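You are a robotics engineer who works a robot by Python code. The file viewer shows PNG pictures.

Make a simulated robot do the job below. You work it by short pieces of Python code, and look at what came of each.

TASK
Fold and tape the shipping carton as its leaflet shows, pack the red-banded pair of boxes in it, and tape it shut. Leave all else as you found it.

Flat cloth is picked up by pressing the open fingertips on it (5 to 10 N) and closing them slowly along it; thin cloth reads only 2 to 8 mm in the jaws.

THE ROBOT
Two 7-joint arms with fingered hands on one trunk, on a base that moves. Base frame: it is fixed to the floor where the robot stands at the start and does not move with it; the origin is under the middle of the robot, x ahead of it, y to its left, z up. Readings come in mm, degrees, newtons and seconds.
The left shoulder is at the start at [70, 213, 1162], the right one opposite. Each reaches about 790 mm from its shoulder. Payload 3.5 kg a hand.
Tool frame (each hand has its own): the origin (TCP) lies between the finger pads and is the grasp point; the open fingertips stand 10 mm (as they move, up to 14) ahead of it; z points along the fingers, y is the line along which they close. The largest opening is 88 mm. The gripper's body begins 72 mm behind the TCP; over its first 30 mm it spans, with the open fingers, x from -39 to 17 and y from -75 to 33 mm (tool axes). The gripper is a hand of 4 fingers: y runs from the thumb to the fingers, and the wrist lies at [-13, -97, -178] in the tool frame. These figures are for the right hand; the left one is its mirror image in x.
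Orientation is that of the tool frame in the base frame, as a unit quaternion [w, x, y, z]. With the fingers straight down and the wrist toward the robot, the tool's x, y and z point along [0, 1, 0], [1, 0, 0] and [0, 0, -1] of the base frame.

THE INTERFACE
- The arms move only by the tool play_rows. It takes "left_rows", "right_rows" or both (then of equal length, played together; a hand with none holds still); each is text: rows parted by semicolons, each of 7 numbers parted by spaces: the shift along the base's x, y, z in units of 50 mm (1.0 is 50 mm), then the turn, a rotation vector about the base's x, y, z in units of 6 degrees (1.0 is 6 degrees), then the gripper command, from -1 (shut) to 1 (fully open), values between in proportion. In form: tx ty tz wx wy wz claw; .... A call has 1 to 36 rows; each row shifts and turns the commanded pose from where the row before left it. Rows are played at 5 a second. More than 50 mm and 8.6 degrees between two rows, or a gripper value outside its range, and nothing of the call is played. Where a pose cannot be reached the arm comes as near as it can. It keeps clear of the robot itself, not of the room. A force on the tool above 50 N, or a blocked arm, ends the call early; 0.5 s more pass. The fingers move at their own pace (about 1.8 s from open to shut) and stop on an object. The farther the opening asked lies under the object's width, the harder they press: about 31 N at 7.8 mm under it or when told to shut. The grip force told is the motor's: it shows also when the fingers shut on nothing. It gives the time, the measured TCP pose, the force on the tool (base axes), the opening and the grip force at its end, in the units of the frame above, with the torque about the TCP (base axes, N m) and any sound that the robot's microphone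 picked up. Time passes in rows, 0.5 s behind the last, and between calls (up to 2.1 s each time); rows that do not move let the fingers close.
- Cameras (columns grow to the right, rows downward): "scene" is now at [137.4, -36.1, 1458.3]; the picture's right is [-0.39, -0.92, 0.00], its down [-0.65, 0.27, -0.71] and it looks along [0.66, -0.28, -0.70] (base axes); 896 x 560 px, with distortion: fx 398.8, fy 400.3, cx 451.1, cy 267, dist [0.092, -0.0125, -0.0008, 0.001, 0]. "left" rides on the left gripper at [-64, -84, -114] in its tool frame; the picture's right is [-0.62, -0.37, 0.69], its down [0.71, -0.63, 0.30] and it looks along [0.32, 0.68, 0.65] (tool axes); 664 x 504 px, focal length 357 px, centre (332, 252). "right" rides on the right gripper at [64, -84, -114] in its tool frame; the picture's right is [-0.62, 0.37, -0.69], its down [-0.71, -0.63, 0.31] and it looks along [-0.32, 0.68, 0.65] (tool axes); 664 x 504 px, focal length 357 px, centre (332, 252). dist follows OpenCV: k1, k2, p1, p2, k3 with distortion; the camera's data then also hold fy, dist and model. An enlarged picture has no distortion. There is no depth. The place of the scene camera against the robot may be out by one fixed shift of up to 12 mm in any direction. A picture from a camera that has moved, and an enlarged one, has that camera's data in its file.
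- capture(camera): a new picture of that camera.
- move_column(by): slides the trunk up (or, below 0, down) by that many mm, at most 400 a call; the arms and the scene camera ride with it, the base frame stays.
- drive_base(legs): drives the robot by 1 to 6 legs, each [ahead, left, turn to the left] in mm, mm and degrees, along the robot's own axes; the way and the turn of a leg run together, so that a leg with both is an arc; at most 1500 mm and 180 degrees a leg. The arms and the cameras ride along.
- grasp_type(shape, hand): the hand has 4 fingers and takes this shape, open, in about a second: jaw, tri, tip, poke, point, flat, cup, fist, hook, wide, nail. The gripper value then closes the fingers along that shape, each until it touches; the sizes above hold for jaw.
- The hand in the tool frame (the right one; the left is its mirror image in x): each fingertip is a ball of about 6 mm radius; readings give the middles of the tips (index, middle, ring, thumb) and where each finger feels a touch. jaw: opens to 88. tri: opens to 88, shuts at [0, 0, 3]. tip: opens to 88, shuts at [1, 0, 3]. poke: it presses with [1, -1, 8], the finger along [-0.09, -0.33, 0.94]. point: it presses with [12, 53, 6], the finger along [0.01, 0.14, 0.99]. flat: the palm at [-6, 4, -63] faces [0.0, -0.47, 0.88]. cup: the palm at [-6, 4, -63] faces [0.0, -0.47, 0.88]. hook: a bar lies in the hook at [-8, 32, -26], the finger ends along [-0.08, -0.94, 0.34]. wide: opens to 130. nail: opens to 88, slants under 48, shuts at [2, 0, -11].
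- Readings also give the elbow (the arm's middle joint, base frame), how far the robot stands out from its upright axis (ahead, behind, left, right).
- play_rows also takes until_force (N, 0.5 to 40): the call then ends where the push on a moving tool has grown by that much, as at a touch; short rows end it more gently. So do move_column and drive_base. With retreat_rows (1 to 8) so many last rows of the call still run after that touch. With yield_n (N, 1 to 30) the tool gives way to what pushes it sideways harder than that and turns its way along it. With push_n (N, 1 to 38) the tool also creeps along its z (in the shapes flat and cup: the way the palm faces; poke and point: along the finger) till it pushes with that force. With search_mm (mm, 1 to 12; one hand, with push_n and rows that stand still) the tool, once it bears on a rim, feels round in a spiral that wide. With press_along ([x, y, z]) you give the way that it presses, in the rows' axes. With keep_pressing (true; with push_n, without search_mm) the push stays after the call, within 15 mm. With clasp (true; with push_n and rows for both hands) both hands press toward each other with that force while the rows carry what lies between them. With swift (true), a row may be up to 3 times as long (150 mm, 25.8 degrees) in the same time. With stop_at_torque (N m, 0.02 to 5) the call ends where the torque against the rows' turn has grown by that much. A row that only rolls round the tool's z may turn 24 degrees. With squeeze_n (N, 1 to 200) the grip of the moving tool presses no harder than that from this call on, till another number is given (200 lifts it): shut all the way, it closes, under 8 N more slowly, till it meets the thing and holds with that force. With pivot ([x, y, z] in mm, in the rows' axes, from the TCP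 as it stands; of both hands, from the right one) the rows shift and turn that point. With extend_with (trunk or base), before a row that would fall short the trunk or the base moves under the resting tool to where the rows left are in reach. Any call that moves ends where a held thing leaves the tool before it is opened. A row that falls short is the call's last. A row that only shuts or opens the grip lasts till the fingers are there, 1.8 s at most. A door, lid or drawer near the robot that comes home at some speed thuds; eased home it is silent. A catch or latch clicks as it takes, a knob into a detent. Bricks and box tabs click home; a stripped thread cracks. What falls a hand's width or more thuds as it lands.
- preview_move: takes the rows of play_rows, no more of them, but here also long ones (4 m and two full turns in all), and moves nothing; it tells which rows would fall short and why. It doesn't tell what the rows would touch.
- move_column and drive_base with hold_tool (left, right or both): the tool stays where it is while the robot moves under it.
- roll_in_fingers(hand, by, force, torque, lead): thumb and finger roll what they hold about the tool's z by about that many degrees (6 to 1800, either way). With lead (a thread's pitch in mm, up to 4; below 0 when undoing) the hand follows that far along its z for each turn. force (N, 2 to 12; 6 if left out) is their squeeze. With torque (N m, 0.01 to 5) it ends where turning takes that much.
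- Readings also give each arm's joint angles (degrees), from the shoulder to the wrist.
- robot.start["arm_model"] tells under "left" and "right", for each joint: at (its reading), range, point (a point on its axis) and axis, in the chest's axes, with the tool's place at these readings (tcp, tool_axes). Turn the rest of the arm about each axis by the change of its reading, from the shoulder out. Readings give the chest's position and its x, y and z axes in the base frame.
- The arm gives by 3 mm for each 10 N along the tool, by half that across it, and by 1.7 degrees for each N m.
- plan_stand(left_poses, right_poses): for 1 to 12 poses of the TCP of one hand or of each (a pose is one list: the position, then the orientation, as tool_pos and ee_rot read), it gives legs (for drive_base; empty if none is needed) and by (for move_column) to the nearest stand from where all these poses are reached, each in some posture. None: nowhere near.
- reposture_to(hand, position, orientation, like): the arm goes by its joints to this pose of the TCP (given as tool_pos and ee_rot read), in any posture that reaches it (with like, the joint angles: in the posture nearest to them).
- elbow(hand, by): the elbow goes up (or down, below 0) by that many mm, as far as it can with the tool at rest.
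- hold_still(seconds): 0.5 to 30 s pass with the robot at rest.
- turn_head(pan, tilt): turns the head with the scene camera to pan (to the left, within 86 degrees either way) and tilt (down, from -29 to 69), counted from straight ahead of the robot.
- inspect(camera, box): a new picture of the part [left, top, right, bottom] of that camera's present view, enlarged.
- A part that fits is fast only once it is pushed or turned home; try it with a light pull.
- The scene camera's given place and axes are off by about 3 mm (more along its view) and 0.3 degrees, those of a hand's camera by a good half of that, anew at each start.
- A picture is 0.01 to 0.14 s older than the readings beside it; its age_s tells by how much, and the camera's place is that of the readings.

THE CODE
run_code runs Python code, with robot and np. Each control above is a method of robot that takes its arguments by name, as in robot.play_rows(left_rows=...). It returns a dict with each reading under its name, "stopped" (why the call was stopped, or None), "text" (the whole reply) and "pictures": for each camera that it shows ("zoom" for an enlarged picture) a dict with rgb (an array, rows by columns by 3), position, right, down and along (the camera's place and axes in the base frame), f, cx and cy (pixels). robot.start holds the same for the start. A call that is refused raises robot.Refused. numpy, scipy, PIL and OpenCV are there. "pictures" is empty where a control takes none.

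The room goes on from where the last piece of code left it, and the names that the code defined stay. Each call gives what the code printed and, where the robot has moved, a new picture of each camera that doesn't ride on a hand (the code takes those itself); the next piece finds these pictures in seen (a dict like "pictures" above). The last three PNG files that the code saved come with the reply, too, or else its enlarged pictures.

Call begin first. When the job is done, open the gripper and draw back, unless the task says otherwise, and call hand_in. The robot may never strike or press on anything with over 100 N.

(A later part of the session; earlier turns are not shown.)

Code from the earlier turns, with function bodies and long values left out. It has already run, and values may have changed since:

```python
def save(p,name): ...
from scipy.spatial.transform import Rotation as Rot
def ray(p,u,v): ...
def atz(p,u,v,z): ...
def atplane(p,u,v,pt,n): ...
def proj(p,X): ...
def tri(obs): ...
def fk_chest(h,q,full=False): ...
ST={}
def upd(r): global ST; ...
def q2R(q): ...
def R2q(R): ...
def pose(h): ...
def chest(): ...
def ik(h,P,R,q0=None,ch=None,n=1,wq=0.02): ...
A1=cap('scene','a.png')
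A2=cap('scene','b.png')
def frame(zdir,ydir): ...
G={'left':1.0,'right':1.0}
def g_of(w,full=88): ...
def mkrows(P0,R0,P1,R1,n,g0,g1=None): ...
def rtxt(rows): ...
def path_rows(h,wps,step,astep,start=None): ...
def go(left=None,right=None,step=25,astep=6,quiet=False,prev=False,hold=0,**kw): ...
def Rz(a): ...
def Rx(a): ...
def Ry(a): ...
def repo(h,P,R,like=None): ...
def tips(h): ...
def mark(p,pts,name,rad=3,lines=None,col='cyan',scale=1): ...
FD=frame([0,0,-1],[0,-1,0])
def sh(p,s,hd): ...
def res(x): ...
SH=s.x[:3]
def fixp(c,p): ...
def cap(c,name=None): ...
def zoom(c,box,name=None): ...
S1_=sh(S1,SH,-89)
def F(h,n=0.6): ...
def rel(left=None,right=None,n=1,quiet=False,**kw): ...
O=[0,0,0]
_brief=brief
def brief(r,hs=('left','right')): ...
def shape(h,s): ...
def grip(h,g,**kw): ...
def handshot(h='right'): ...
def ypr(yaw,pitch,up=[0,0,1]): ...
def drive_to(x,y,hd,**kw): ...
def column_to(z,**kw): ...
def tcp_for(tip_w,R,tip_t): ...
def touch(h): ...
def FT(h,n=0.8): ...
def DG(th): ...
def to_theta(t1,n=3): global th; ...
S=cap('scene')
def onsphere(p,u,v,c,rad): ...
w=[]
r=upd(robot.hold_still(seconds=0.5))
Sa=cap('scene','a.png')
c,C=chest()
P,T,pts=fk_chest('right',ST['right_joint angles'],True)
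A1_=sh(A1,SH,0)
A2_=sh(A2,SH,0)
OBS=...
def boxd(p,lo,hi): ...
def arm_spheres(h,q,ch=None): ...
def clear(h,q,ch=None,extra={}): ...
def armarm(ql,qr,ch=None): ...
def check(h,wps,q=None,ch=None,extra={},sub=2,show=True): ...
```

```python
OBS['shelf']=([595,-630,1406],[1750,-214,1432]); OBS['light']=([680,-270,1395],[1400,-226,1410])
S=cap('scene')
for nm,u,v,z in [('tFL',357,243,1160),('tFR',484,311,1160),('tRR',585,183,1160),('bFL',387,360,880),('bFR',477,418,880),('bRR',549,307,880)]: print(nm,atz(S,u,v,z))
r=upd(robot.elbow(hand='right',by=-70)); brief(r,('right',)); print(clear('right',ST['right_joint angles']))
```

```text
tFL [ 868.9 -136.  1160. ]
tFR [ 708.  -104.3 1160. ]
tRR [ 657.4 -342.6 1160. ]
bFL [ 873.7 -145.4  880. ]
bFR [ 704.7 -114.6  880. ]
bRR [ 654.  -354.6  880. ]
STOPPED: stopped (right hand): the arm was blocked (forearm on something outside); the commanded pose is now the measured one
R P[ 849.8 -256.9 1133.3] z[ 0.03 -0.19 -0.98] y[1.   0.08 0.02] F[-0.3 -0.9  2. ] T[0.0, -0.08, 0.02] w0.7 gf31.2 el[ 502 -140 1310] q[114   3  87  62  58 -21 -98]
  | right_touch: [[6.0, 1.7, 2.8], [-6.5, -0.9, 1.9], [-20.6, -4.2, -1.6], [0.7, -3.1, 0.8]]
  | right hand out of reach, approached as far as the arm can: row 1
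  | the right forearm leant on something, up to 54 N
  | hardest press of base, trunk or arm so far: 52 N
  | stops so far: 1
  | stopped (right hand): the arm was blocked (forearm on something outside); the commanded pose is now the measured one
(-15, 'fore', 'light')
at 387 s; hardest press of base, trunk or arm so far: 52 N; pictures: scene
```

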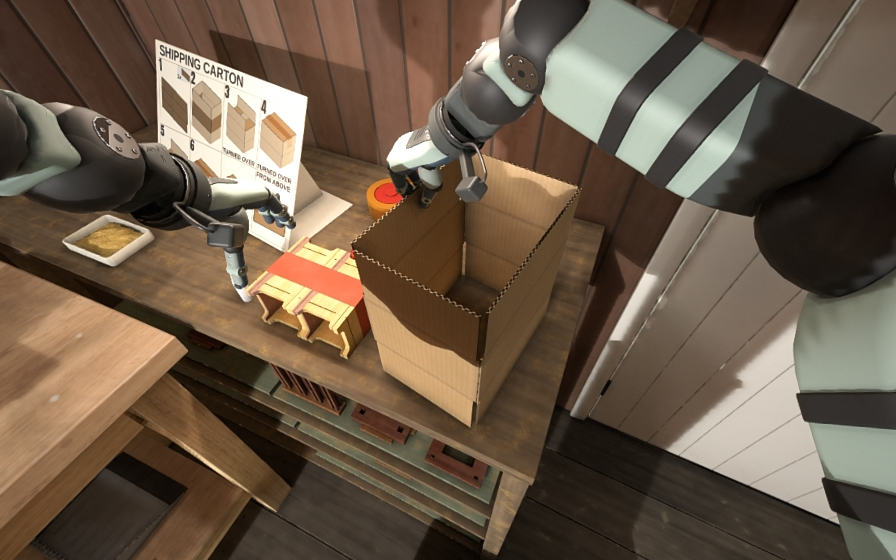

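```python
r=upd(robot.hold_still(seconds=0.5)); brief(r,('right',))
def armpts(h,q=None):
    c,C=chest(); P,T,pts=fk_chest(h,ST[h+'_joint angles'] if q is None else q,True); return np.array([C@p+c for p in pts[3:]])
print(armpts('right'))
H,RH=pose('right'); cen=np.array([765,-236,H[2]])
q=ST['right_joint angles']
for a in [-5,-10,-20,-35,-50,-65,-79]:
    P=cen+Rz(a)@(H-cen)+[0,min(-a,35)*0.7,2]; e,q,pts=ik('right',P,Rz(a)@RH,q0=q)[0]; print(a,P,round(e),np.round(q),np.round(pts[4]),clear('right',q))
q=ST['right_joint angles']
for a in [5,10,20,30]:
    e,q,pts=ik('right',H,Rx(-a)@RH,q0=q)[0]; print('lean',a,round(e),np.round(q),np.round(pts[4]),clear('right',q))
```

```text
R P[ 851.8 -254.5 1132.1] z[ 0.02 -0.18 -0.98] y[1.   0.09 0.01] F[ 1.1 -3.  11.8] T[-0.01, -0.01, -0.04] w0.3 gf30.9 el[ 505 -140 1309] q[115   2  86  61  58 -22 -98]
  | left_mean force: [-0.16, -0.27, -0.42]
  | right_mean force: [0.32, -3.74, 12.26]
  | right_touch: [[4.3, 1.5, 3.4], [-8.2, -1.9, 2.6], [-21.3, -4.6, -3.5], [1.9, -3.3, 0.7]]
  | the right forearm leant on something, up to 57 N
  | hardest press of base, trunk or arm so far: 57 N
  | stops so far: 1
[[ 504.4 -135.  1311.4]
 [ 710.4 -206.5 1360.3]
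 [ 751.1 -240.2 1311. ]
 [ 785.2 -245.6 1268.1]]
-5 [ 849.9 -258.5 1134.1] 0 [115.   2.  87.  62.  59. -19. -94.] [ 711. -204. 1360.] (-14, 'fore', 'light')
-10 [ 847.3 -262.3 1134.1] 0 [115.   3.  87.  63.  60. -15. -89.] [ 711. -200. 1361.] (-12, 'fore', 'light')
-20 [ 840.2 -269.1 1134.1] 0 [115.   3.  87.  65.  63.  -9. -80.] [ 713. -192. 1363.] (-8, 'fore', 'light')
-35 [ 825.5 -276.4 1134.1] 0 [117.   2.  87.  68.  68.  -1. -66.] [ 718. -177. 1366.] (-1, 'fore', 'shelf')
-50 [ 806.6 -289.9 1134.1] 0 [118.   0.  85.  66.  74.   3. -53.] [ 728. -170. 1369.] (2, 'fore', 'shelf')
-65 [ 784.9 -298.  1134.1] 0 [120.  -3.  82.  63.  81.   5. -40.] [ 740. -164. 1370.] (7, 'fore', 'shelf')
-79 [ 763.4 -300.2 1134.1] 0 [125.  -7.  72.  62.  82.  -3. -25.] [ 755. -152. 1364.] (20, 'fore', 'shelf')
lean 5 0 [115.   4.  86.  66.  57. -17. -98.] [ 709. -196. 1356.] (-5, 'fore', 'light')
lean 10 0 [116.   5.  86.  71.  56. -11. -97.] [ 708. -183. 1353.] (5, 'fore', 'light')
lean 20 0 [117.   6.  85.  80.  55.  -0. -96.] [ 707. -157. 1344.] (29, 'fore', 'shelf')
lean 30 0 [119.   6.  82.  87.  53.  11. -95.] [ 708. -133. 1331.] (55, 'fore', 'shelf')
at 387 s; hardest press of base, trunk or arm so far: 57 N; pictures: scene
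```

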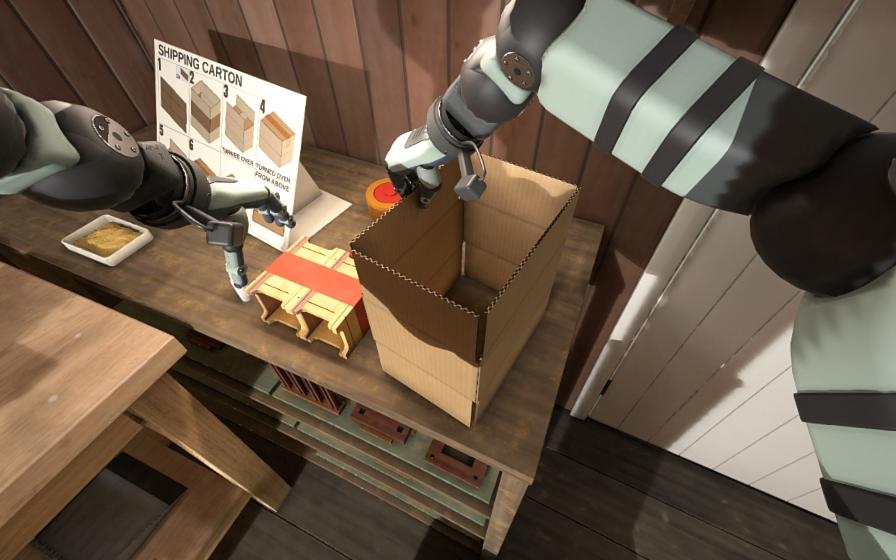

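```python
r=rel(right=[([0,8,0],[-2,0,0],-0.55,1),([0,14,2],[-8,0,0],-0.55,3),([0,18,14],[-8,0,0],-0.55,4),(O,O,None,2)])
print(armpts('right'),clear('right',ST['right_joint angles']))
r=upd(robot.hold_still(seconds=0.5)); brief(r,('right',))
```

```text
R P[ 852.5 -217.9 1147.1] z[ 0.03 -0.48 -0.88] y[ 1.    0.08 -0.01] F[ 0.1 -0.1 -0.5] T[0.02, 0.02, 0.01] w21.1 gf0.0 el[ 480 -131 1338] q[120   6  88  87  58   0 -88]
  | left_mean force: [0.25, 0.24, -0.1]
  | right_mean force: [0.12, -0.02, 0.0]
  | the right forearm leant on something, up to 57 N
  | hardest press of base, trunk or arm so far: 57 N
  | stops so far: 1
[[ 483.7 -132.9 1336.9]
 [ 705.5 -123.5 1362.8]
 [ 750.6 -147.5 1311.6]
 [ 784.8 -166.3 1272.8]] (45, 'fore', 'shelf')
R P[ 852.8 -218.4 1147.3] z[ 0.03 -0.48 -0.88] y[ 1.    0.08 -0.01] F[ 0.5 -0.1 -0.3] T[-0.02, 0.0, -0.01] w21.1 gf0.1 el[ 482 -132 1334] q[120   6  88  87  58   0 -88]
  | left_mean force: [0.35, 0.01, 0.12]
  | right_mean force: [0.25, 0.0, -0.38]
  | hardest press of base, trunk or arm so far: 57 N
  | stops so far: 1
at 390 s; hardest press of base, trunk or arm so far: 57 N; pictures: scene
```

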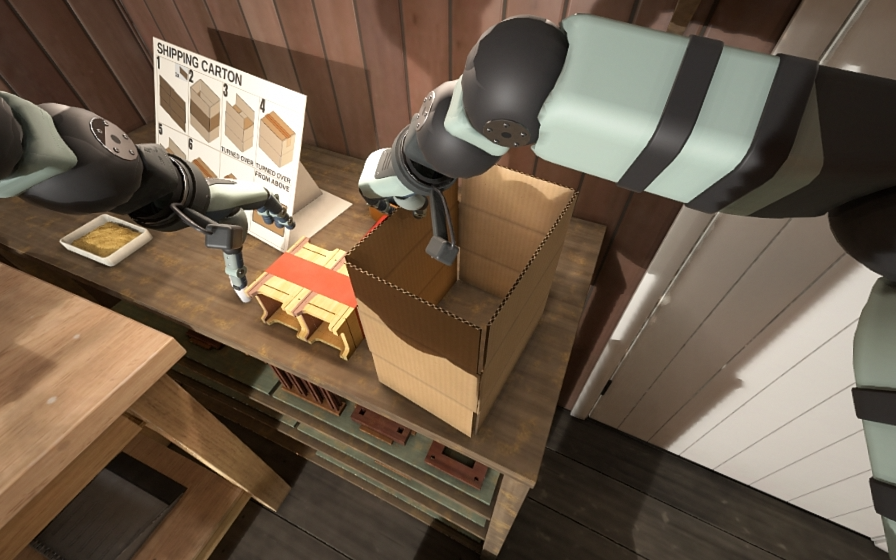

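```python
H,RH=pose('right')
w=[(H+[0,25,35],RH),(H+[-80,70,55],Rz(-20)@RH),([520,-120,1170],Rz(-30)@RH)]
qs=check('right',w)
```

```text
r [ 853. -193. 1182.] err 0 q [124   5  91  86  62  -3 -85] el [ 486 -119 1356] (48, 'fore', 'shelf')
r [ 773. -148. 1202.] err 0 q [134   9  95 105  78  -1 -53] el [ 458  -92 1397] (79, 'fore', 'shelf')
r [ 520. -120. 1170.] err 33 q [150  52  94 142  82 -24 -49] el [ 236  -51 1366] (139, 'wr2', 'shelf')
at 390 s; hardest press of base, trunk or arm so far: 57 N; pictures: none, as the robot has not moved
```

```python
w[2]=([540,-210,1190],Rz(-15)@RH)
qs=check('right',w)
r=go(right=w,step=20)
S=cap('scene'); Z=zoom('scene',[320,140,620,450],'a.png')
```

```text
r [ 853. -193. 1182.] err 0 q [124   5  91  86  62  -3 -85] el [ 486 -119 1356] (48, 'fore', 'shelf')
r [ 773. -148. 1202.] err 0 q [134   9  95 105  78  -1 -53] el [ 458  -92 1397] (79, 'fore', 'shelf')
r [ 540. -210. 1190.] err 0 q [132  60  99 131  78 -12 -81] el [ 218  -82 1306] (92, 'wr2', 'shelf')
R P[ 539.1 -210.7 1190.8] z[-0.1  -0.47 -0.88] y[ 0.98 -0.19 -0.01] F[-0.4  0.4  0. ] T[-0.04, -0.01, -0.03] w21.1 gf0.1 el[ 210  -56 1328] q[147  60  81 131  69 -14 -79]
  | hardest press of base, trunk or arm so far: 57 N
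  | stops so far: 1
at 395 s; hardest press of base, trunk or arm so far: 57 N; pictures: scene, a.png
```

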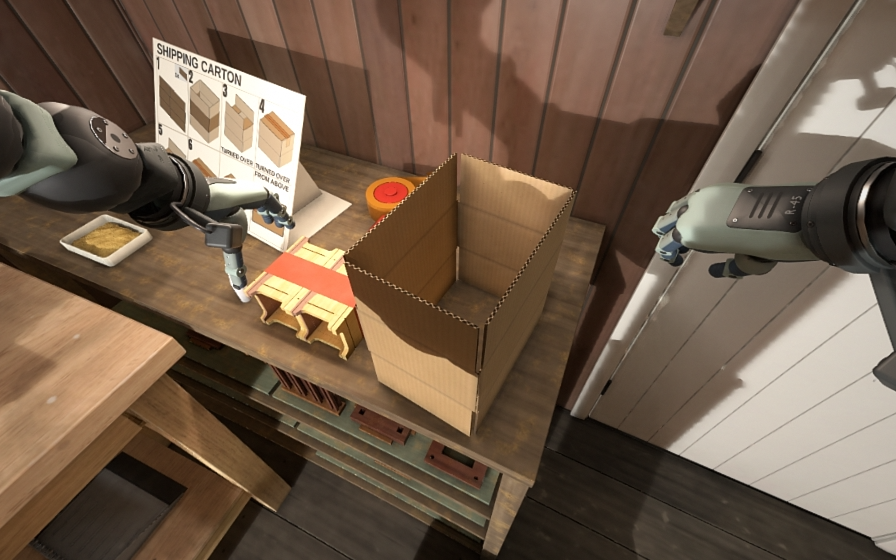

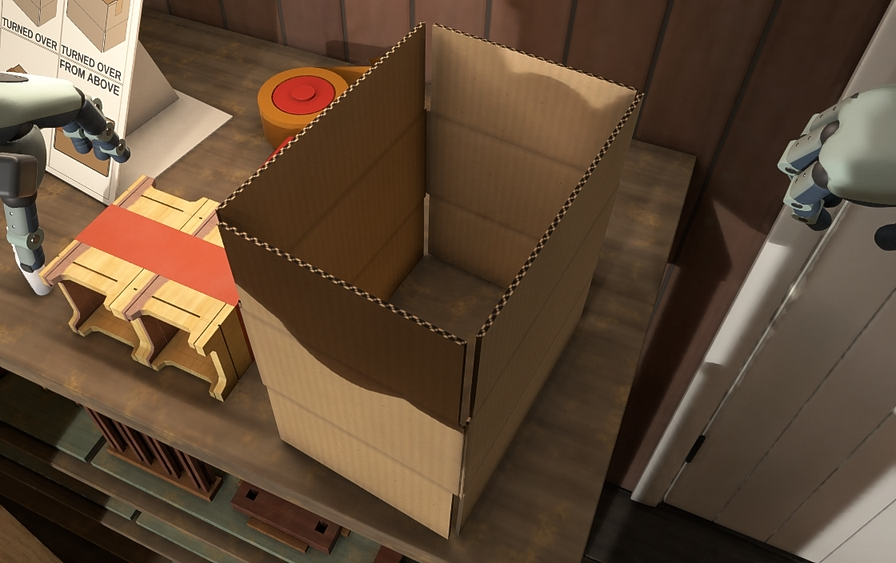

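```python
zt=1160
pts={k:atz(Z,u,v,z) for k,(u,v,z) in dict(Lf=(218,209,zt),Lr=(422,23,zt),Rr=(642,93,zt),Rf=(479,335,zt),Sfl=(219,222,zt-3),Sfr=(466,341,zt-3),Srl=(433,25,zt-3),Srr=(637,90,zt-3),bRf=(458,536,880),bSl=(281,440,883),bSr=(449,539,883),bLr=(424,256,880)).items()}
for k,v in pts.items(): print(k,v)
def ang(a,b): d=np.array(a)-np.array(b); return round(float(np.degrees(np.arctan2(d[1],d[0]))),1),round(float(np.linalg.norm(d[:2])),1)
print(ang(pts['Lf'],pts['Lr']),ang(pts['Rf'],pts['Rr']),ang(pts['Sfl'],pts['Sfr']),ang(pts['Srl'],pts['Srr']),ang(pts['bSl'],pts['bSr']))
_b2=_brief
def brief(r,hs=('left','right')):
    r=dict(r); r['text']='\n'.join(l for l in r['text'].split('\n') if not any(k in l for k in ('joints allow','hardest press','stops so far')) and not ('mean force' in l and l.split('_')[0] not in hs)); _b2(r,hs)
```

```text
Lf [ 870.2 -114.5 1160. ]
Lr [ 835.2 -342.2 1160. ]
Rr [ 663.2 -321.1 1160. ]
Rf [ 699.8  -90.8 1160. ]
Sfl [ 866. -108. 1157.]
Sfr [ 705.1  -86.8 1157. ]
Srl [ 828.1 -347.3 1157. ]
Srr [ 667.2 -327.3 1157. ]
bRf [697.9 -90.7 880. ]
bSl [ 865.9 -106.1  883. ]
bSr [703.3 -84.7 883. ]
bLr [ 832.3 -346.4  880. ]
(81.3, 230.4) (81.0, 233.2) (-7.5, 162.3) (-7.1, 162.1) (-7.5, 164.0)
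at 395 s; hardest press of base, trunk or arm so far: 57 N; pictures: none, as the robot has not moved
```

```python
def CH(x,y,hd,z): return (np.array([x,y,z],float),Rz(hd))
def inward(h,yaw,pitch):
    # tool y turned inward from forward by yaw; hand pitched outward (fingers lead inward) by pitch
    s=1 if h=='right' else -1
    return Rz(s*yaw)@Rx(-pitch)@FD
print(inward('right',90,30))
for ch in [CH(748,330,-90,1230),CH(748,380,-90,1180)]:
    print('--',ch[0])
    cen0=np.array([767.1,-217.2,1135]); w=[]
    for k in range(5):
        a=-7.5+97.5*k/4; c=cen0+(np.array([752,-190,1135])-cen0)*k/4
        w.append((c+Rz(a)@[0,121,0],Rz(a)@Rx(-10)@FD))
    check('right',w,q=[130,45,75,110,70,0,-10],ch=ch)
    for h,s in (('right',-1),('left',1)):
        w=[([748+s*130,-172,1140],inward(h,70,25)),([748+s*60,-172,1080],inward(h,70,15)),([748+s*70,-172,1040],inward(h,70,5))]
        check(h,w,q=[110,55,80,110,40,-10,-70],ch=ch)
```

```text
[[ 0.   0.9  0.5]
 [ 1.  -0.  -0. ]
 [ 0.   0.5 -0.9]]
-- [ 748.  330. 1230.]
r [ 783.  -97. 1135.] err 0 q [137  -6  76 114  82   2  34] el [ 594   61 1440] (195, 'palm', 'light')
r [ 728.  -95. 1135.] err 0 q [133  21  76 132  68  15   6] el [ 458   52 1423] (194, 'palm', 'light')
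r [ 680. -113. 1135.] err 0 q [126  47  75 129  49   7 -45] el [ 339   79 1354] (174, 'wr', 'shelf')
r [ 646. -147. 1135.] err 0 q [121  52  72 111  40 -20 -82] el [ 320   84 1327] (126, 'wr', 'shelf')
r [ 631. -190. 1135.] err 0 q [ 119   39   63   83   37  -52 -109] el [ 370   43 1340] (91, 'fore', 'shelf')
r [ 618. -172. 1140.] err 0 q [108  61  80 105  30 -28 -94] el [ 290  104 1276] (162, 'palm', 'shelf')
r [ 688. -172. 1080.] err 0 q [105  47  77 105  32 -16 -90] el [ 339   47 1282] (144, 'fore', 'shelf')
r [ 678. -172. 1040.] err 0 q [106  41  73 101  38 -15 -91] el [ 361   31 1288] (134, 'fore', 'shelf')
l [ 878. -172. 1140.] err 0 q [108  61  80 105  30 -28 -94] el [1207  103 1276] (122, 'wr', 'light')
l [ 808. -172. 1080.] err 0 q [105  47  77 105  32 -16 -90] el [1158   46 1282] (122, 'fore', 'shelf')
l [ 818. -172. 1040.] err 0 q [106  41  73 101  39 -15 -91] el [1135   30 1288] (121, 'fore', 'light')
-- [ 748.  380. 1180.]
r [ 783.  -97. 1135.] err 0 q [137  -3  77  99  82   1  17] el [ 577  108 1391] (195, 'palm', 'light')
r [ 728.  -95. 1135.] err 0 q [134  23  78 117  67   8 -10] el [ 446  105 1372] (194, 'palm', 'light')
r [ 680. -113. 1135.] err 0 q [128  43  77 114  50  -4 -51] el [ 357  123 1321] (174, 'wr', 'shelf')
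r [ 646. -147. 1135.] err 0 q [126  43  69  94  40 -31 -83] el [ 353  118 1308] (126, 'wr', 'shelf')
r [ 631. -190. 1135.] err 0 q [ 122   27   55   61   30  -68 -105] el [ 424   73 1314] (93, 'fore', 'shelf')
r [ 618. -172. 1140.] err 0 q [113  52  79  89  33 -37 -94] el [ 321  122 1255] (162, 'palm', 'shelf')
r [ 688. -172. 1080.] err 0 q [110  40  76  89  35 -27 -91] el [ 370   81 1260] (149, 'fore', 'shelf')
r [ 678. -172. 1040.] err 0 q [111  34  71  86  40 -27 -92] el [ 393   68 1267] (140, 'fore', 'shelf')
l [ 878. -172. 1140.] err 0 q [113  52  79  89  33 -37 -94] el [1176  122 1254] (122, 'wr', 'light')
l [ 808. -172. 1080.] err 0 q [110  39  76  89  35 -27 -90] el [1127   80 1259] (130, 'fore', 'shelf')
l [ 818. -172. 1040.] err 0 q [111  34  71  86  40 -27 -92] el [1103   67 1267] (131, 'fore', 'light')
at 395 s; hardest press of base, trunk or arm so far: 57 N; pictures: none, as the robot has not moved
```

```python
def drive_check(x,y,hd,dz=0,extra={}):
    x0,y0,h0=ST['robot x, y, heading']; z=ST['chest position'][2]+dz; worst=(1e9,)
    path=[(x0+(x-x0)*t,y0+(y-y0)*t,h0) for t in np.linspace(0,1,6)]+[(x,y,h0+(hd-h0)*t) for t in np.linspace(0,1,5)]
    for p in path:
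        ch=CH(*p,z)
        for h in ('left','right'):
            q=ST[h+'_joint angles']; worst=min(worst,clear(h,q,ch,extra)+(h,))
            P,T=fk_chest(h,q); P=ch[1]@P+ch[0]; T=ch[1]@T
            for t in ST[h+'_fingertips']:
                for k,(lo,hi) in {**OBS,**extra}.items(): worst=min(worst,(round(float(boxd(P+T@np.array(t),lo,hi))-8),'tip',k,h))
    return worst
CART={'carton':([660,-350,880],[872,-85,1160]),'pair':([920,-262,880],[1112,-112,976])}
print(drive_check(748,370,-90,60,CART))
column_to(1250); drive_to(748,370,-90); upd(robot.turn_head(pan=0,tilt=42)); brief(ST)
```

```text
(64, 'palm', 'shelf', 'right')
chest [589.4, 242.1, 1251.4] None
base [750.1, 371.8, -89.5] None chest [749.0, 373.1, 1249.9]
L P[1018.3  -78.2 1192.1] z[ 0.  0. -1.] y[-0.13 -0.99 -0.  ] F[-0.2 -0.1  0.2] T[0.03, 0.02, 0.02] w82.1 gf0.0 el[1201  224 1406] q[158  58  48 122  65  -8 -36]
R P[ 565.7  -42.8 1255. ] z[-0.23 -0.43 -0.87] y[ 0.89 -0.46 -0.01] F[-0.6  0.2 -0.5] T[-0.02, 0.0, -0.02] w21.1 gf0.0 el[ 297  200 1393] q[146  60  82 131  69 -14 -80]
at 400 s; hardest press of base, trunk or arm so far: 57 N; pictures: scene
```

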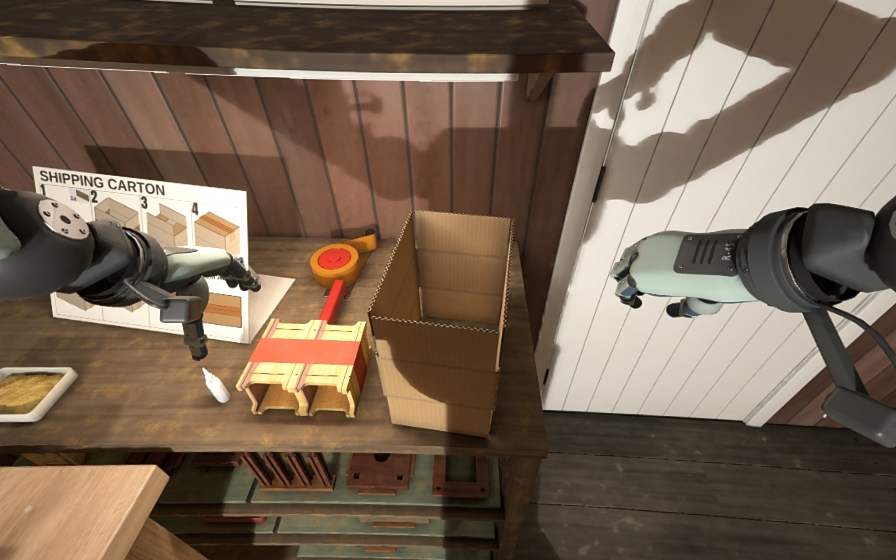

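```python
S=cap('scene'); print(atz(S,373,316,1157),atz(S,498,331,1157),atz(S,415,211,1157),atz(S,512,218,1157))
R0=Rz(-7.5)@Rx(-12)@FD; P0=np.array([783,-97,1135.])
w=[([690,-80,1225],Rz(20)@Rx(-20)@FD,-0.1),(P0+[0,8,60],R0),(P0,R0)]
check('right',w,extra=CART)
r=go(right=w[:2],step=20); r=go(right=w[2],step=10)
r=grip('right',-1,squeeze_n=20); brief(r,('right',))
Ra=cap('right','a.png')
```

```text
[ 863.5 -109.  1157. ] [ 705.6  -86.3 1157. ] [ 828.  -345.7 1157. ] [ 663.6 -326.4 1157. ]
r [ 690.  -80. 1225.] err 0 q [136  37  81 133  67  16 -10] el [ 385  126 1430] (115, 'palm', 'carton')
r [ 783.  -89. 1195.] err 0 q [139  -3  76 106  82   2  24] el [ 583  107 1466] (86, 'palm', 'carton')
r [ 783.  -97. 1135.] err 0 q [132  -6  71 108  80   9  29] el [ 597   84 1438] (25, 'palm', 'carton')
R P[ 787.5  -90.6 1194.1] z[-0.03 -0.2  -0.98] y[-0.13 -0.97  0.2 ] F[-0.8 -0.5 -0.7] T[-0.04, 0.03, -0.04] w39.4 gf0.2 el[ 596  140 1491] q[148  -6  67 108  70  -4  28]
R P[ 778.1  -97.1 1135.5] z[-0.03 -0.2  -0.98] y[-0.13 -0.97  0.2 ] F[ 0.3 -0.2  0.8] T[0.0, 0.03, -0.01] w39.4 gf0.0 el[ 609  115 1466] q[142  -9  62 112  68   4  34]
R P[ 778.4  -97.3 1135.6] z[-0.03 -0.2  -0.98] y[-0.13 -0.97  0.2 ] F[ 0.8 -0.4  0.4] T[0.01, 0.03, 0.06] w0.2 gf19.7 el[ 609  115 1466] q[142  -9  62 111  68   4  33]
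  | right_mean force: [-0.01, 0.06, 0.14]
  | right_touch: [[6.5, 0.8, 3.1], [-9.1, -2.0, 2.1], [-21.4, -3.9, -1.3], [0.6, -3.3, 1.9]]
at 409 s; hardest press of base, trunk or arm so far: 57 N; pictures: scene, a.png
```

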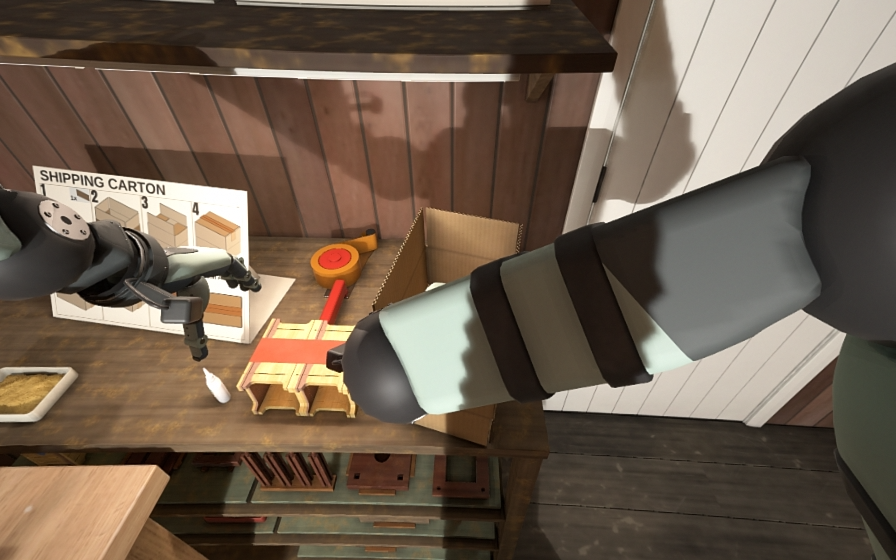

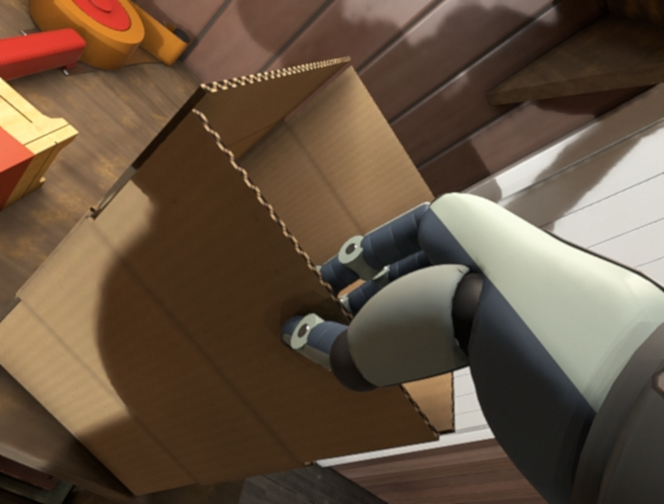

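```python
def mpose(h,n=3):
    Ps=[];Rs=[]
    for i in range(n):
        upd(robot.hold_still(seconds=0.5)); P,R=pose(h); Ps.append(P); Rs.append(R)
    return np.mean(Ps,0),Rot.from_matrix(Rs).mean().as_matrix()
def settle(h,P,R=None,n=2,**kw):
    P0,R0=mpose(h,n); R=R0 if R is None else R
    d=np.array(P)-P0; rv=np.degrees(Rot.from_matrix(R@R0.T).as_rotvec())
    k=max(1,int(np.ceil(max(np.linalg.norm(d)/10,np.linalg.norm(rv)/4))))
    return rel(**{h:(d,rv)},n=k,quiet=True,**kw)
S=cap('scene'); a=atz(S,423,208,1157); b=atz(S,519,224,1157); print(a,b,ang(a,b))
yaw0=ang(a,b)[0]; H,RH=pose('right'); cen0=(a+b)/2+Rz(yaw0)@[0,121,0]; cen0[2]=H[2]; print(cen0)
w=[]
for k in range(1,7):
    da=(90-yaw0)*k/6; c=cen0+(np.array([752,-212,H[2]+1.5])-cen0)*min(k,3)/3
    w.append((c+Rz(da)@(H-cen0),Rz(da)@RH))
w.append((w[-1][0]+[-3,35,0],w[-1][1]))
check('right',w)
r=go(right=w,step=15,astep=4)
```

```text
[ 816.6 -355.5 1157. ] [ 655.5 -310.3 1157. ] (-15.7, 167.3)
[ 768.8 -216.4 1135.6]
r [ 736.  -98. 1136.] err 0 q [141  10  58 124  54  17  11] el [ 512  105 1470] (194, 'palm', 'light')
r [ 697. -111. 1137.] err 0 q [138  31  53 125  37  16 -27] el [ 408  113 1436] (183, 'palm', 'light')
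r [ 663. -132. 1137.] err 0 q [135  43  49 117  25  -1 -58] el [ 355  125 1399] (158, 'wr', 'shelf')
r [ 643. -163. 1137.] err 0 q [129  43  47 100  17 -25 -77] el [ 357  110 1383] (124, 'wr', 'shelf')
r [ 633. -198. 1137.] err 0 q [122  34  46  77  10 -50 -90] el [ 394   73 1368] (105, 'wr', 'shelf')
r [ 635. -235. 1137.] err 0 q [108  19  46  41   3 -81 -97] el [ 467   25 1322] (89, 'fore', 'shelf')
r [ 632. -200. 1137.] err 0 q [116  26  44  61   4 -71 -97] el [ 429   48 1353] (93, 'fore', 'shelf')
R P[ 632.5 -199.3 1136.6] z[ 0.21  0.03 -0.98] y[0.97 0.14 0.21] F[ 0.  -0.5 -1.4] T[0.01, 0.06, -0.02] w0.2 gf19.7 el[ 421   52 1354] q[117  27  44  63   3 -70 -96]
  | right_touch: [[6.1, 0.7, 2.7], [-6.0, -3.1, 2.0], [-22.0, -7.4, -0.6], [-0.7, -5.5, 3.2]]
at 416 s; hardest press of base, trunk or arm so far: 57 N; pictures: scene
```

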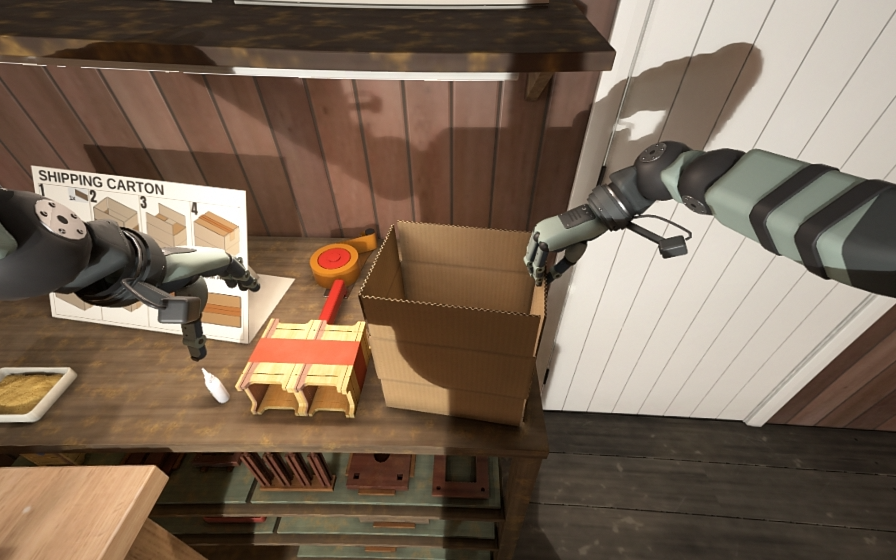

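```python
r=rel(right=[([0,0,-1],[0,0,3],None,2)],quiet=True)
grip('right',-0.3)
r=rel(right=[([-5,5,45],O,None,4),([-50,20,0],O,None,3)],quiet=True)
S=cap('scene'); Z=zoom('scene',[335,200,575,440],'a.png')
```

```text
at 421 s; hardest press of base, trunk or arm so far: 57 N; pictures: scene, a.png
```

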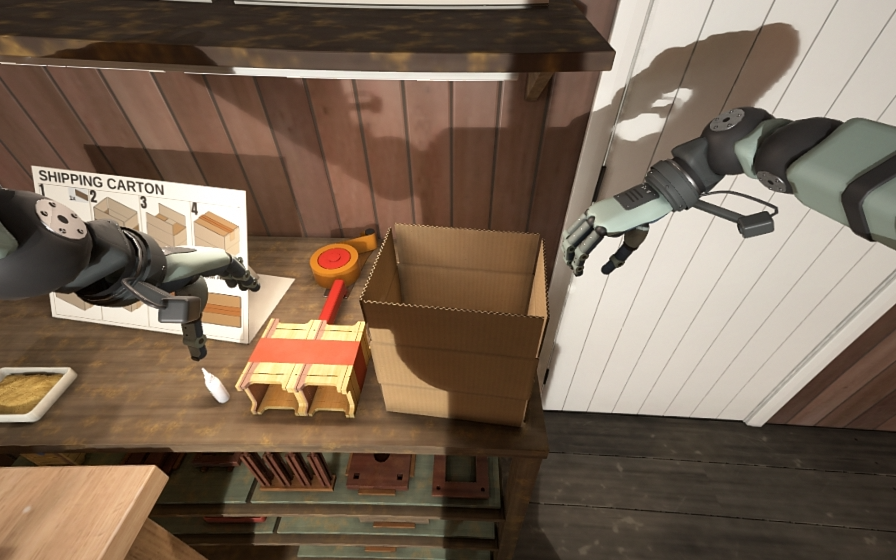

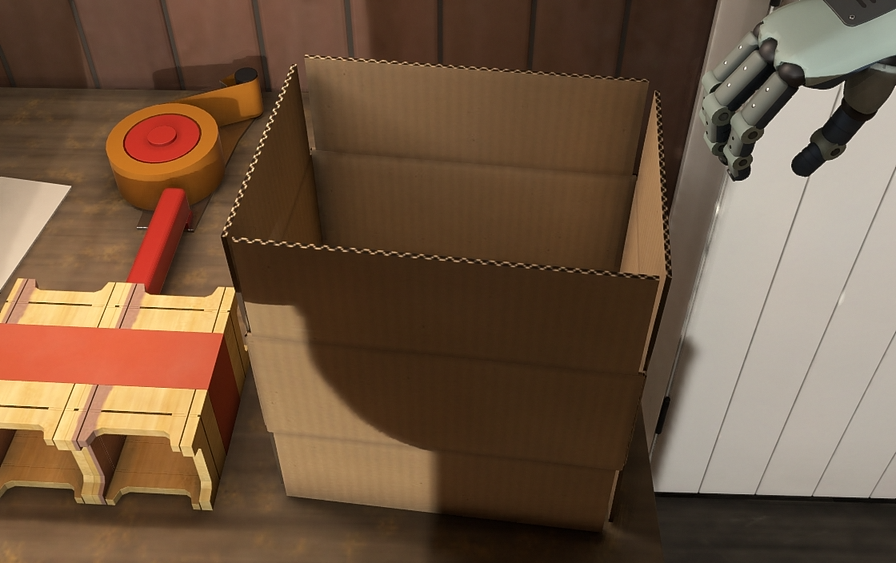

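```python
pts={k:atz(Z,u,v,z) for k,(u,v,z) in dict(nl=(231,240,zt),nr=(658,277,zt),fl=(305,56,zt),fr=(648,81,zt),ln=(225,235,zt-3),lf=(295,66,zt-3),rn=(668,275,zt-3),rf=(656,92,zt-3),bl=(287,495,880),br=(602,531,880),hl=(313,151,1073),hr=(636,174,1073)).items()}
for k,v in pts.items(): print(k,v)
print(ang(pts['nl'],pts['nr']),ang(pts['fl'],pts['fr']),ang(pts['ln'],pts['lf']),ang(pts['rn'],pts['rf']))
CC=np.mean([pts[k] for k in ('nl','nr','fl','fr')],0); CC[2]=0; CY=(ang(pts['nl'],pts['nr'])[0]+ang(pts['fl'],pts['fr'])[0])/2; print(CC,CY)
def cw(a,b,z): return CC+Rz(CY)@np.array([a,b,0])+[0,0,z]
def push_pose(h,s_in,z,pitch,yaw=75,b=0):
    s=1 if h=='left' else -1
    R=Rz(CY)@inward(h,yaw,pitch)
    # middle of the shut fingertips is about 7 mm to the ring side of the TCP
    return (cw(s*s_in,b,z)-R@np.array([7*s,0,3]),R)
wl=[push_pose('left',165,1190,30),push_pose('left',145,1142,30)]; wr=[push_pose('right',165,1190,30),push_pose('right',145,1142,30)]
check('left',wl,extra=CART);check('right',wr)
G['left']=-1;G['right']=-1
r=go(left=wl,right=wr,step=20,squeeze_n=10)
```

```text
nl [ 879.1 -131.5 1160. ]
nr [ 647.6 -107.  1160. ]
fl [ 857.9 -303.8 1160. ]
fr [ 626.6 -278.  1160. ]
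ln [ 884. -138. 1157.]
lf [ 864.1 -296.3 1157. ]
rn [ 641.1 -111.  1157. ]
rf [ 622.1 -270.  1157. ]
bl [ 878.1 -132.   880. ]
br [ 645.1 -106.1  880. ]
hl [ 860.  -303.4 1073. ]
hr [ 622.1 -280.6 1073. ]
(-6.0, 232.8) (-6.4, 232.7) (82.8, 159.5) (83.2, 160.1)
[ 752.8 -205.1    0. ] -6.2
l [ 917. -216. 1193.] err 0 q [112  43  61  66   6 -64 -91] el [1148   86 1323] (55, 'wr', 'light')
l [ 897. -214. 1145.] err 0 q [107  43  61  69   4 -58 -94] el [1148   80 1304] (57, 'palm', 'carton')
r [ 590. -180. 1193.] err 0 q [128  54  46  92   1 -40 -82] el [ 312  139 1350] (117, 'palm', 'shelf')
r [ 610. -182. 1145.] err 0 q [121  52  46  94  -3 -35 -85] el [ 318  122 1334] (140, 'palm', 'shelf')
L P[ 896.4 -210.6 1145.8] z[-0.49 -0.08 -0.87] y[-0.86 -0.13  0.5 ] F[-0.6 -0.2 -0.2] T[0.0, -0.02, 0.01] w0.0 gf9.7 el[1149   82 1309] q[109  43  57  71  -2 -58 -90]
R P[ 609.6 -181.8 1144.6] z[ 0.46 -0.18 -0.87] y[ 0.81 -0.32  0.5 ] F[-1.   0.1 -0.1] T[-0.03, 0.01, 0.01] w0.0 gf9.8 el[ 311  126 1327] q[119  55  51  96   2 -34 -87]
at 425 s; hardest press of base, trunk or arm so far: 57 N; pictures: scene
```

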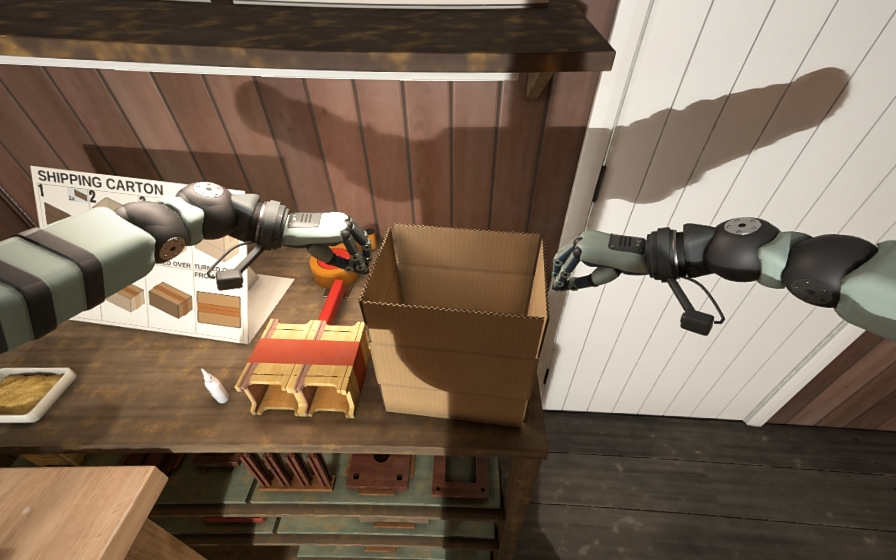

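```python
def arc(half,hz,r_,phi,d=9):
    p=np.radians(phi); return half-(r_*np.sin(p)-d*np.cos(p)), hz+r_*np.cos(p)+d*np.sin(p)
def both_arc(half,hz,r_,phis,pitches,yaw=80,d=9,bl=0,br=0,step=10,run=True):
    wl=[];wr=[]
    for ph,pi in zip(phis,pitches):
        s_,z_=arc(half,hz,r_,ph,d); wl.append(push_pose('left',s_,z_,pi,yaw,bl)); wr.append(push_pose('right',s_,z_,pi,yaw,br))
    if not run: check('left',wl); check('right',wr); return
    for a,b,ph in zip(wl,wr,phis):
        r=go(left=a,right=b,step=step,astep=3,quiet=True,hold=2)
        print(ph,'L',np.array(r['left_mean force']),'R',np.array(r['right_mean force']))
        if r['stopped'] or max(np.linalg.norm(r['left_mean force']),np.linalg.norm(r['right_mean force']))>15: break
both_arc(120.5,1070,68,[0,60,90,130],[30,22,18,18],run=False)
both_arc(120.5,1070,68,[0,10,20,30,45,60],[30,30,28,26,24,22])
```

```text
l [ 883. -212. 1141.] err 0 q [106  39  58  65  -3 -63 -91] el [1130   67 1302] (85, 'wr', 'leaflet')
l [ 819. -205. 1115.] err 0 q [109  31  54  71   1 -52 -90] el [1096   51 1321] (96, 'fore', 'light')
l [ 805. -204. 1082.] err 0 q [108  27  52  71   2 -49 -92] el [1080   42 1317] (102, 'fore', 'light')
l [ 815. -205. 1036.] err 0 q [103  27  50  69   0 -48 -95] el [1080   37 1292] (128, 'fore', 'light')
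r [ 625. -184. 1141.] err 0 q [115  50  53  90  -1 -39 -88] el [ 326  107 1323] (161, 'palm', 'shelf')
r [ 688. -191. 1115.] err 0 q [115  38  53  89   4 -32 -85] el [ 374   70 1337] (137, 'wr', 'shelf')
r [ 702. -192. 1082.] err 0 q [112  34  52  87   5 -29 -85] el [ 394   56 1332] (142, 'fore', 'shelf')
r [ 692. -191. 1036.] err 0 q [107  34  50  86   2 -28 -89] el [ 391   51 1308] (161, 'fore', 'shelf')
0 L [ 1.  -0.2  0.3] R [-1.1  0.1  0.2]
10 L [ 2.7 -0.  -0.6] R [-3.2 -0.1  0.5]
20 L [ 4.  -0.3  0.7] R [-4.4  0.5 -0.1]
30 L [ 4.4 -0.5  0.5] R [-4.6 -0.4  0.8]
45 L [ 3.5 -0.7  1.5] R [-3.8  0.6  1.8]
60 L [ 3.  -0.2  1.5] R [-2.7 -0.5  2.1]
at 431 s; hardest press of base, trunk or arm so far: 57 N; pictures: scene
```

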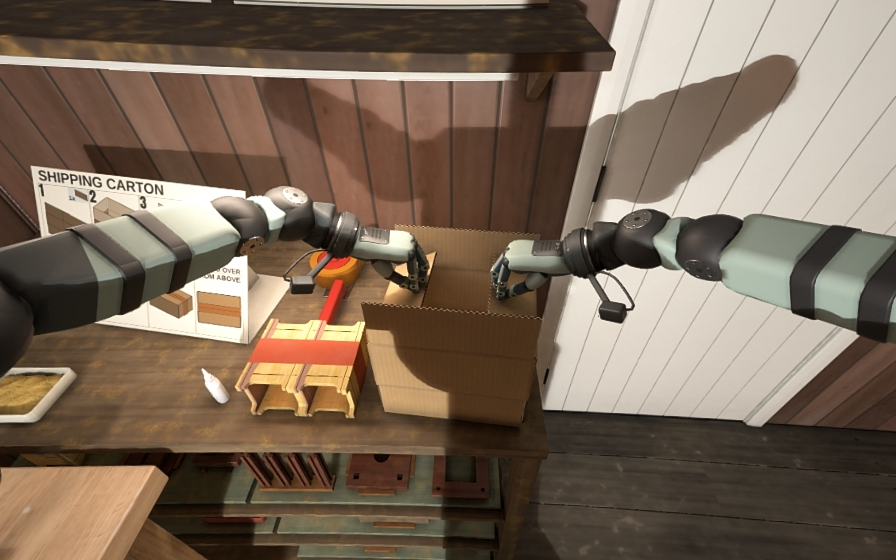

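```python
both_arc(120.5,1070,66,[75,90,103,115],[20,18,18,18])
z=zoom('scene',[335,200,575,440],'a.png')
both_arc(120.5,1070,66,[105,95,85,75,65],[18,18,18,20,20])
```

```text
75 L [ 2.2 -0.2  2.7] R [-1.4  0.6  2.7]
90 L [1.  0.1 2.8] R [-1.3 -0.5  2.6]
103 L [ 0.6 -0.2  3.1] R [-0.6  0.2  3.1]
115 L [0.3 0.  3. ] R [ 0.4 -0.   3. ]
105 L [-0.3 -0.9  1.9] R [ 1.2 -0.7  1.1]
95 L [-0.1  0.1  1.5] R [ 0.  -0.1  1.3]
85 L [0.2 0.1 0.7] R [-0.2 -0.1  0.9]
75 L [-0.1 -0.   0.2] R [ 0.1  0.3 -0. ]
65 L [0.3 0.1 0.4] R [-0.1  0.1  0.1]
at 440 s; hardest press of base, trunk or arm so far: 57 N; pictures: scene, a.png
```

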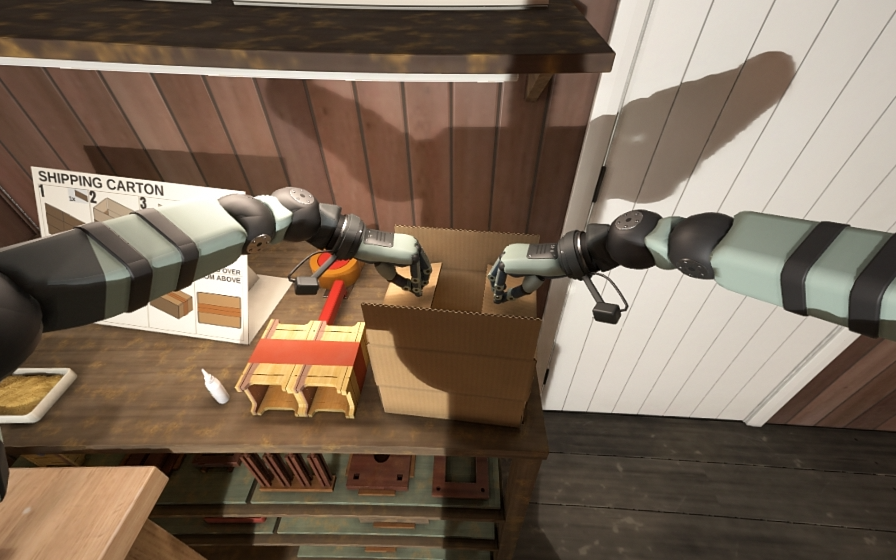

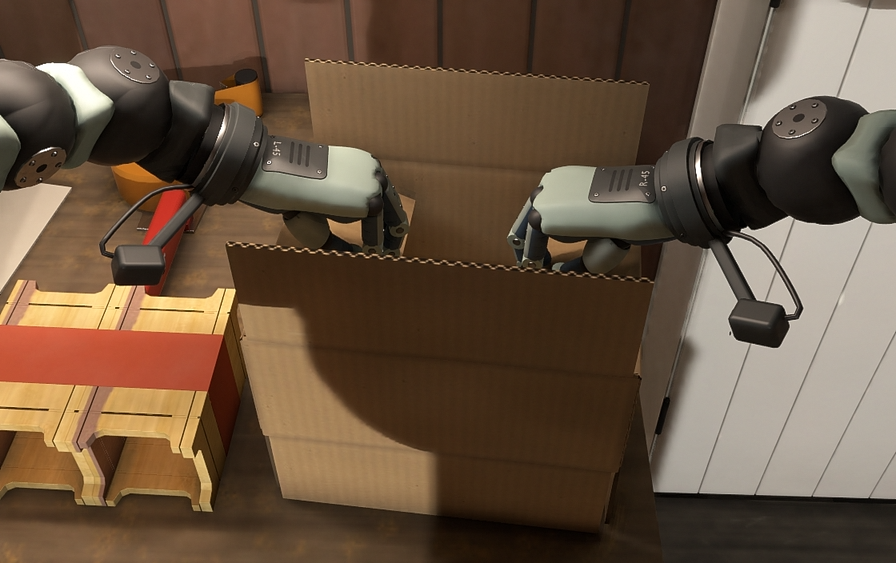

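```python
both_arc(120.5,1070,66,[90,110,122,131],[18,16,14,12])
upd(robot.hold_still(seconds=3))
both_arc(120.5,1070,66,[115,100,90,80,60],[14,16,18,20,20])
r=go(left=[push_pose('left',110,1170,30,80),push_pose('left',210,1190,30,60)],right=[push_pose('right',110,1170,30,80),push_pose('right',210,1190,30,60)],quiet=True)
S=cap('scene'); Z=zoom('scene',[335,200,575,440],'a.png'); La=cap('left','b.png')
```

```text
90 L [0.4 0.  1.1] R [-0.5 -0.1  0.5]
110 L [-0.5 -0.4  2.5] R [0.8 0.7 2.1]
122 L [-0.7  0.3  2.6] R [ 0.4 -0.   3.4]
131 L [-1.5  0.1  2.5] R [ 1.1 -0.9  3.7]
115 L [-0.2  0.1  1.2] R [0.6 0.5 1.4]
100 L [-0.1 -0.   0.2] R [ 0.1 -0.1 -0.1]
90 L [0.1 0.2 0.5] R [-0.3  0.   0.1]
80 L [-0.2 -0.2 -0.1] R [ 0.1  0.1 -0.1]
60 L [-0.1 -0.3  0.3] R [0.1 0.1 0.3]
at 457 s; hardest press of base, trunk or arm so far: 57 N; pictures: scene, a.png, b.png
```

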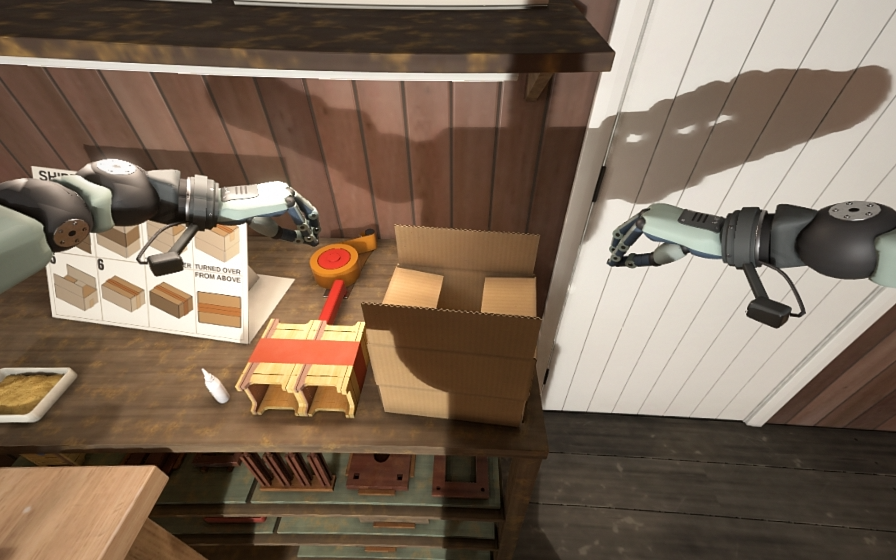

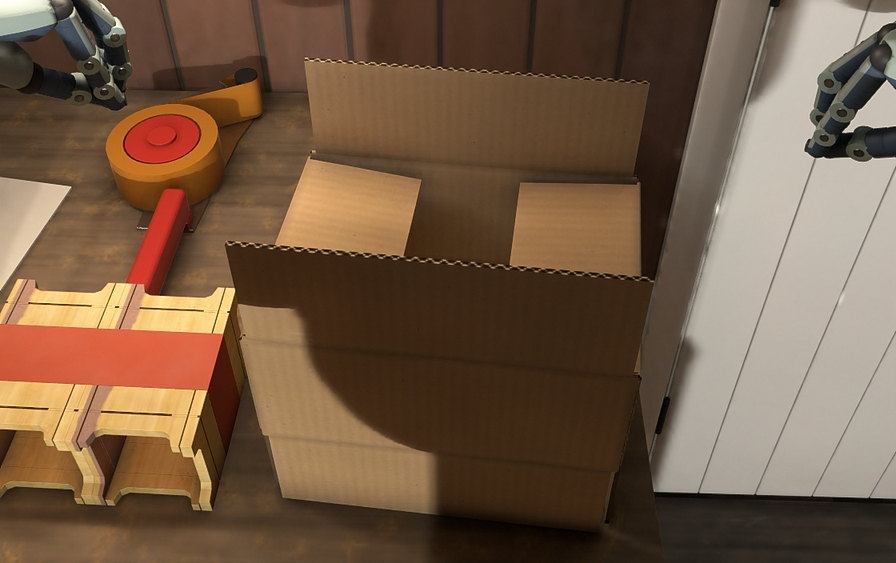

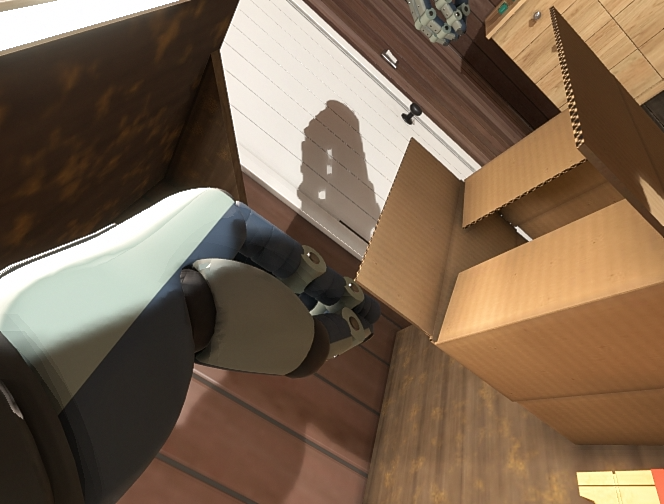

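```python
pts={k:atz(Z,u,v,z) for k,(u,v,z) in dict(nl=(226,243,zt),nr=(654,280,zt),fl=(304,59,zt),fr=(648,83,zt)).items()}
CC=np.mean(list(pts.values()),0); CC[2]=0; CY=(ang(pts['nl'],pts['nr'])[0]+ang(pts['fl'],pts['fr'])[0])/2; print(CC,CY)
wl=[([1030,-130,1180],inward('left',30,15))]; check('left',wl); r=go(left=wl,quiet=True)
R0=Rz(CY+7)@Rx(-12)@FD; P0=cw(0,86.3,1137)
w=[([640,-110,1215],Rz(35)@Rx(-20)@FD,-0.1),(P0+[0,8,60],R0)]
check('right',w+[(P0,R0)])
r=go(right=w,step=20,quiet=True); settle('right',P0+[0,0,45],R0); r=rel(right=([0,0,-45],O),n=5)
r=grip('right',-1,squeeze_n=20); brief(r,('right',))
H,RH=mpose('right',2); cen0=CC+[0,0,H[2]]
w=[]
for k in range(1,7):
    da=(91-CY)*k/6; c=cen0+(np.array([752,-218,H[2]+1.5])-cen0)*min(k,3)/3
    w.append((c+Rz(da)@(H-cen0),Rz(da)@RH))
w.append((w[-1][0]+[-22,5,0],w[-1][1]))
check('right',w)
```

```text
[ 753.6 -203.1    0. ] -6.05
l [1030. -130. 1180.] err 0 q [150  72  45 114  43  -9 -72] el [1238  234 1337] (113, 'palm', 'light')
r [ 640. -110. 1215.] err 0 q [147  52  53 127  34   5 -46] el [ 322  177 1410] (124, 'palm', 'shelf')
r [ 763. -109. 1197.] err 0 q [147   3  63 111  62   2  16] el [ 552  131 1491] (138, 'palm', 'shelf')
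r [ 763. -117. 1137.] err 0 q [140  -1  59 113  60  11  20] el [ 568  103 1466] (162, 'palm', 'light')
R P[ 761.3 -116.9 1136.2] z[ 0.   -0.21 -0.98] y[ 0.01 -0.98  0.21] F[-0.6 -0.4 -0.4] T[0.01, 0.0, 0.01] w37.9 gf0.0 el[ 564   99 1466] q[140   0  60 114  62  12  21]
R P[ 761.1 -116.9 1136.3] z[ 0.   -0.21 -0.98] y[ 0.01 -0.98  0.21] F[-0.3  0.2 -0.1] T[0.01, -0.01, -0.02] w0.0 gf20.4 el[ 567  103 1468] q[140   0  60 114  62  12  21]
  | right_mean force: [-0.02, -0.17, 0.23]
  | right_touch: [[4.7, 2.6, 3.1], [-8.8, 0.8, 1.2], [-21.8, -2.5, -1.5], [1.4, -0.7, 3.4]]
r [ 736. -123. 1137.] err 0 q [138  16  56 120  47  18  -5] el [ 485   96 1456] (178, 'palm', 'light')
r [ 713. -136. 1137.] err 0 q [135  30  52 118  31  12 -36] el [ 416  100 1429] (168, 'fore', 'shelf')
r [ 692. -155. 1138.] err 0 q [133  35  46 109  17  -5 -58] el [ 389  104 1411] (132, 'wr', 'shelf')
r [ 677. -175. 1138.] err 0 q [129  35  44  96  10 -26 -74] el [ 389   92 1394] (103, 'wr', 'shelf')
r [ 668. -197. 1138.] err 0 q [122  30  44  77   4 -48 -84] el [ 414   65 1375] (86, 'wr', 'shelf')
r [ 666. -221. 1138.] err 0 q [111  20  45  51  -2 -73 -91] el [ 462   30 1337] (78, 'fore', 'shelf')
r [ 644. -216. 1138.] err 0 q [113  23  44  53  -2 -74 -92] el [ 447   36 1341] (85, 'fore', 'shelf')
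at 474 s; hardest press of base, trunk or arm so far: 57 N; pictures: scene
```

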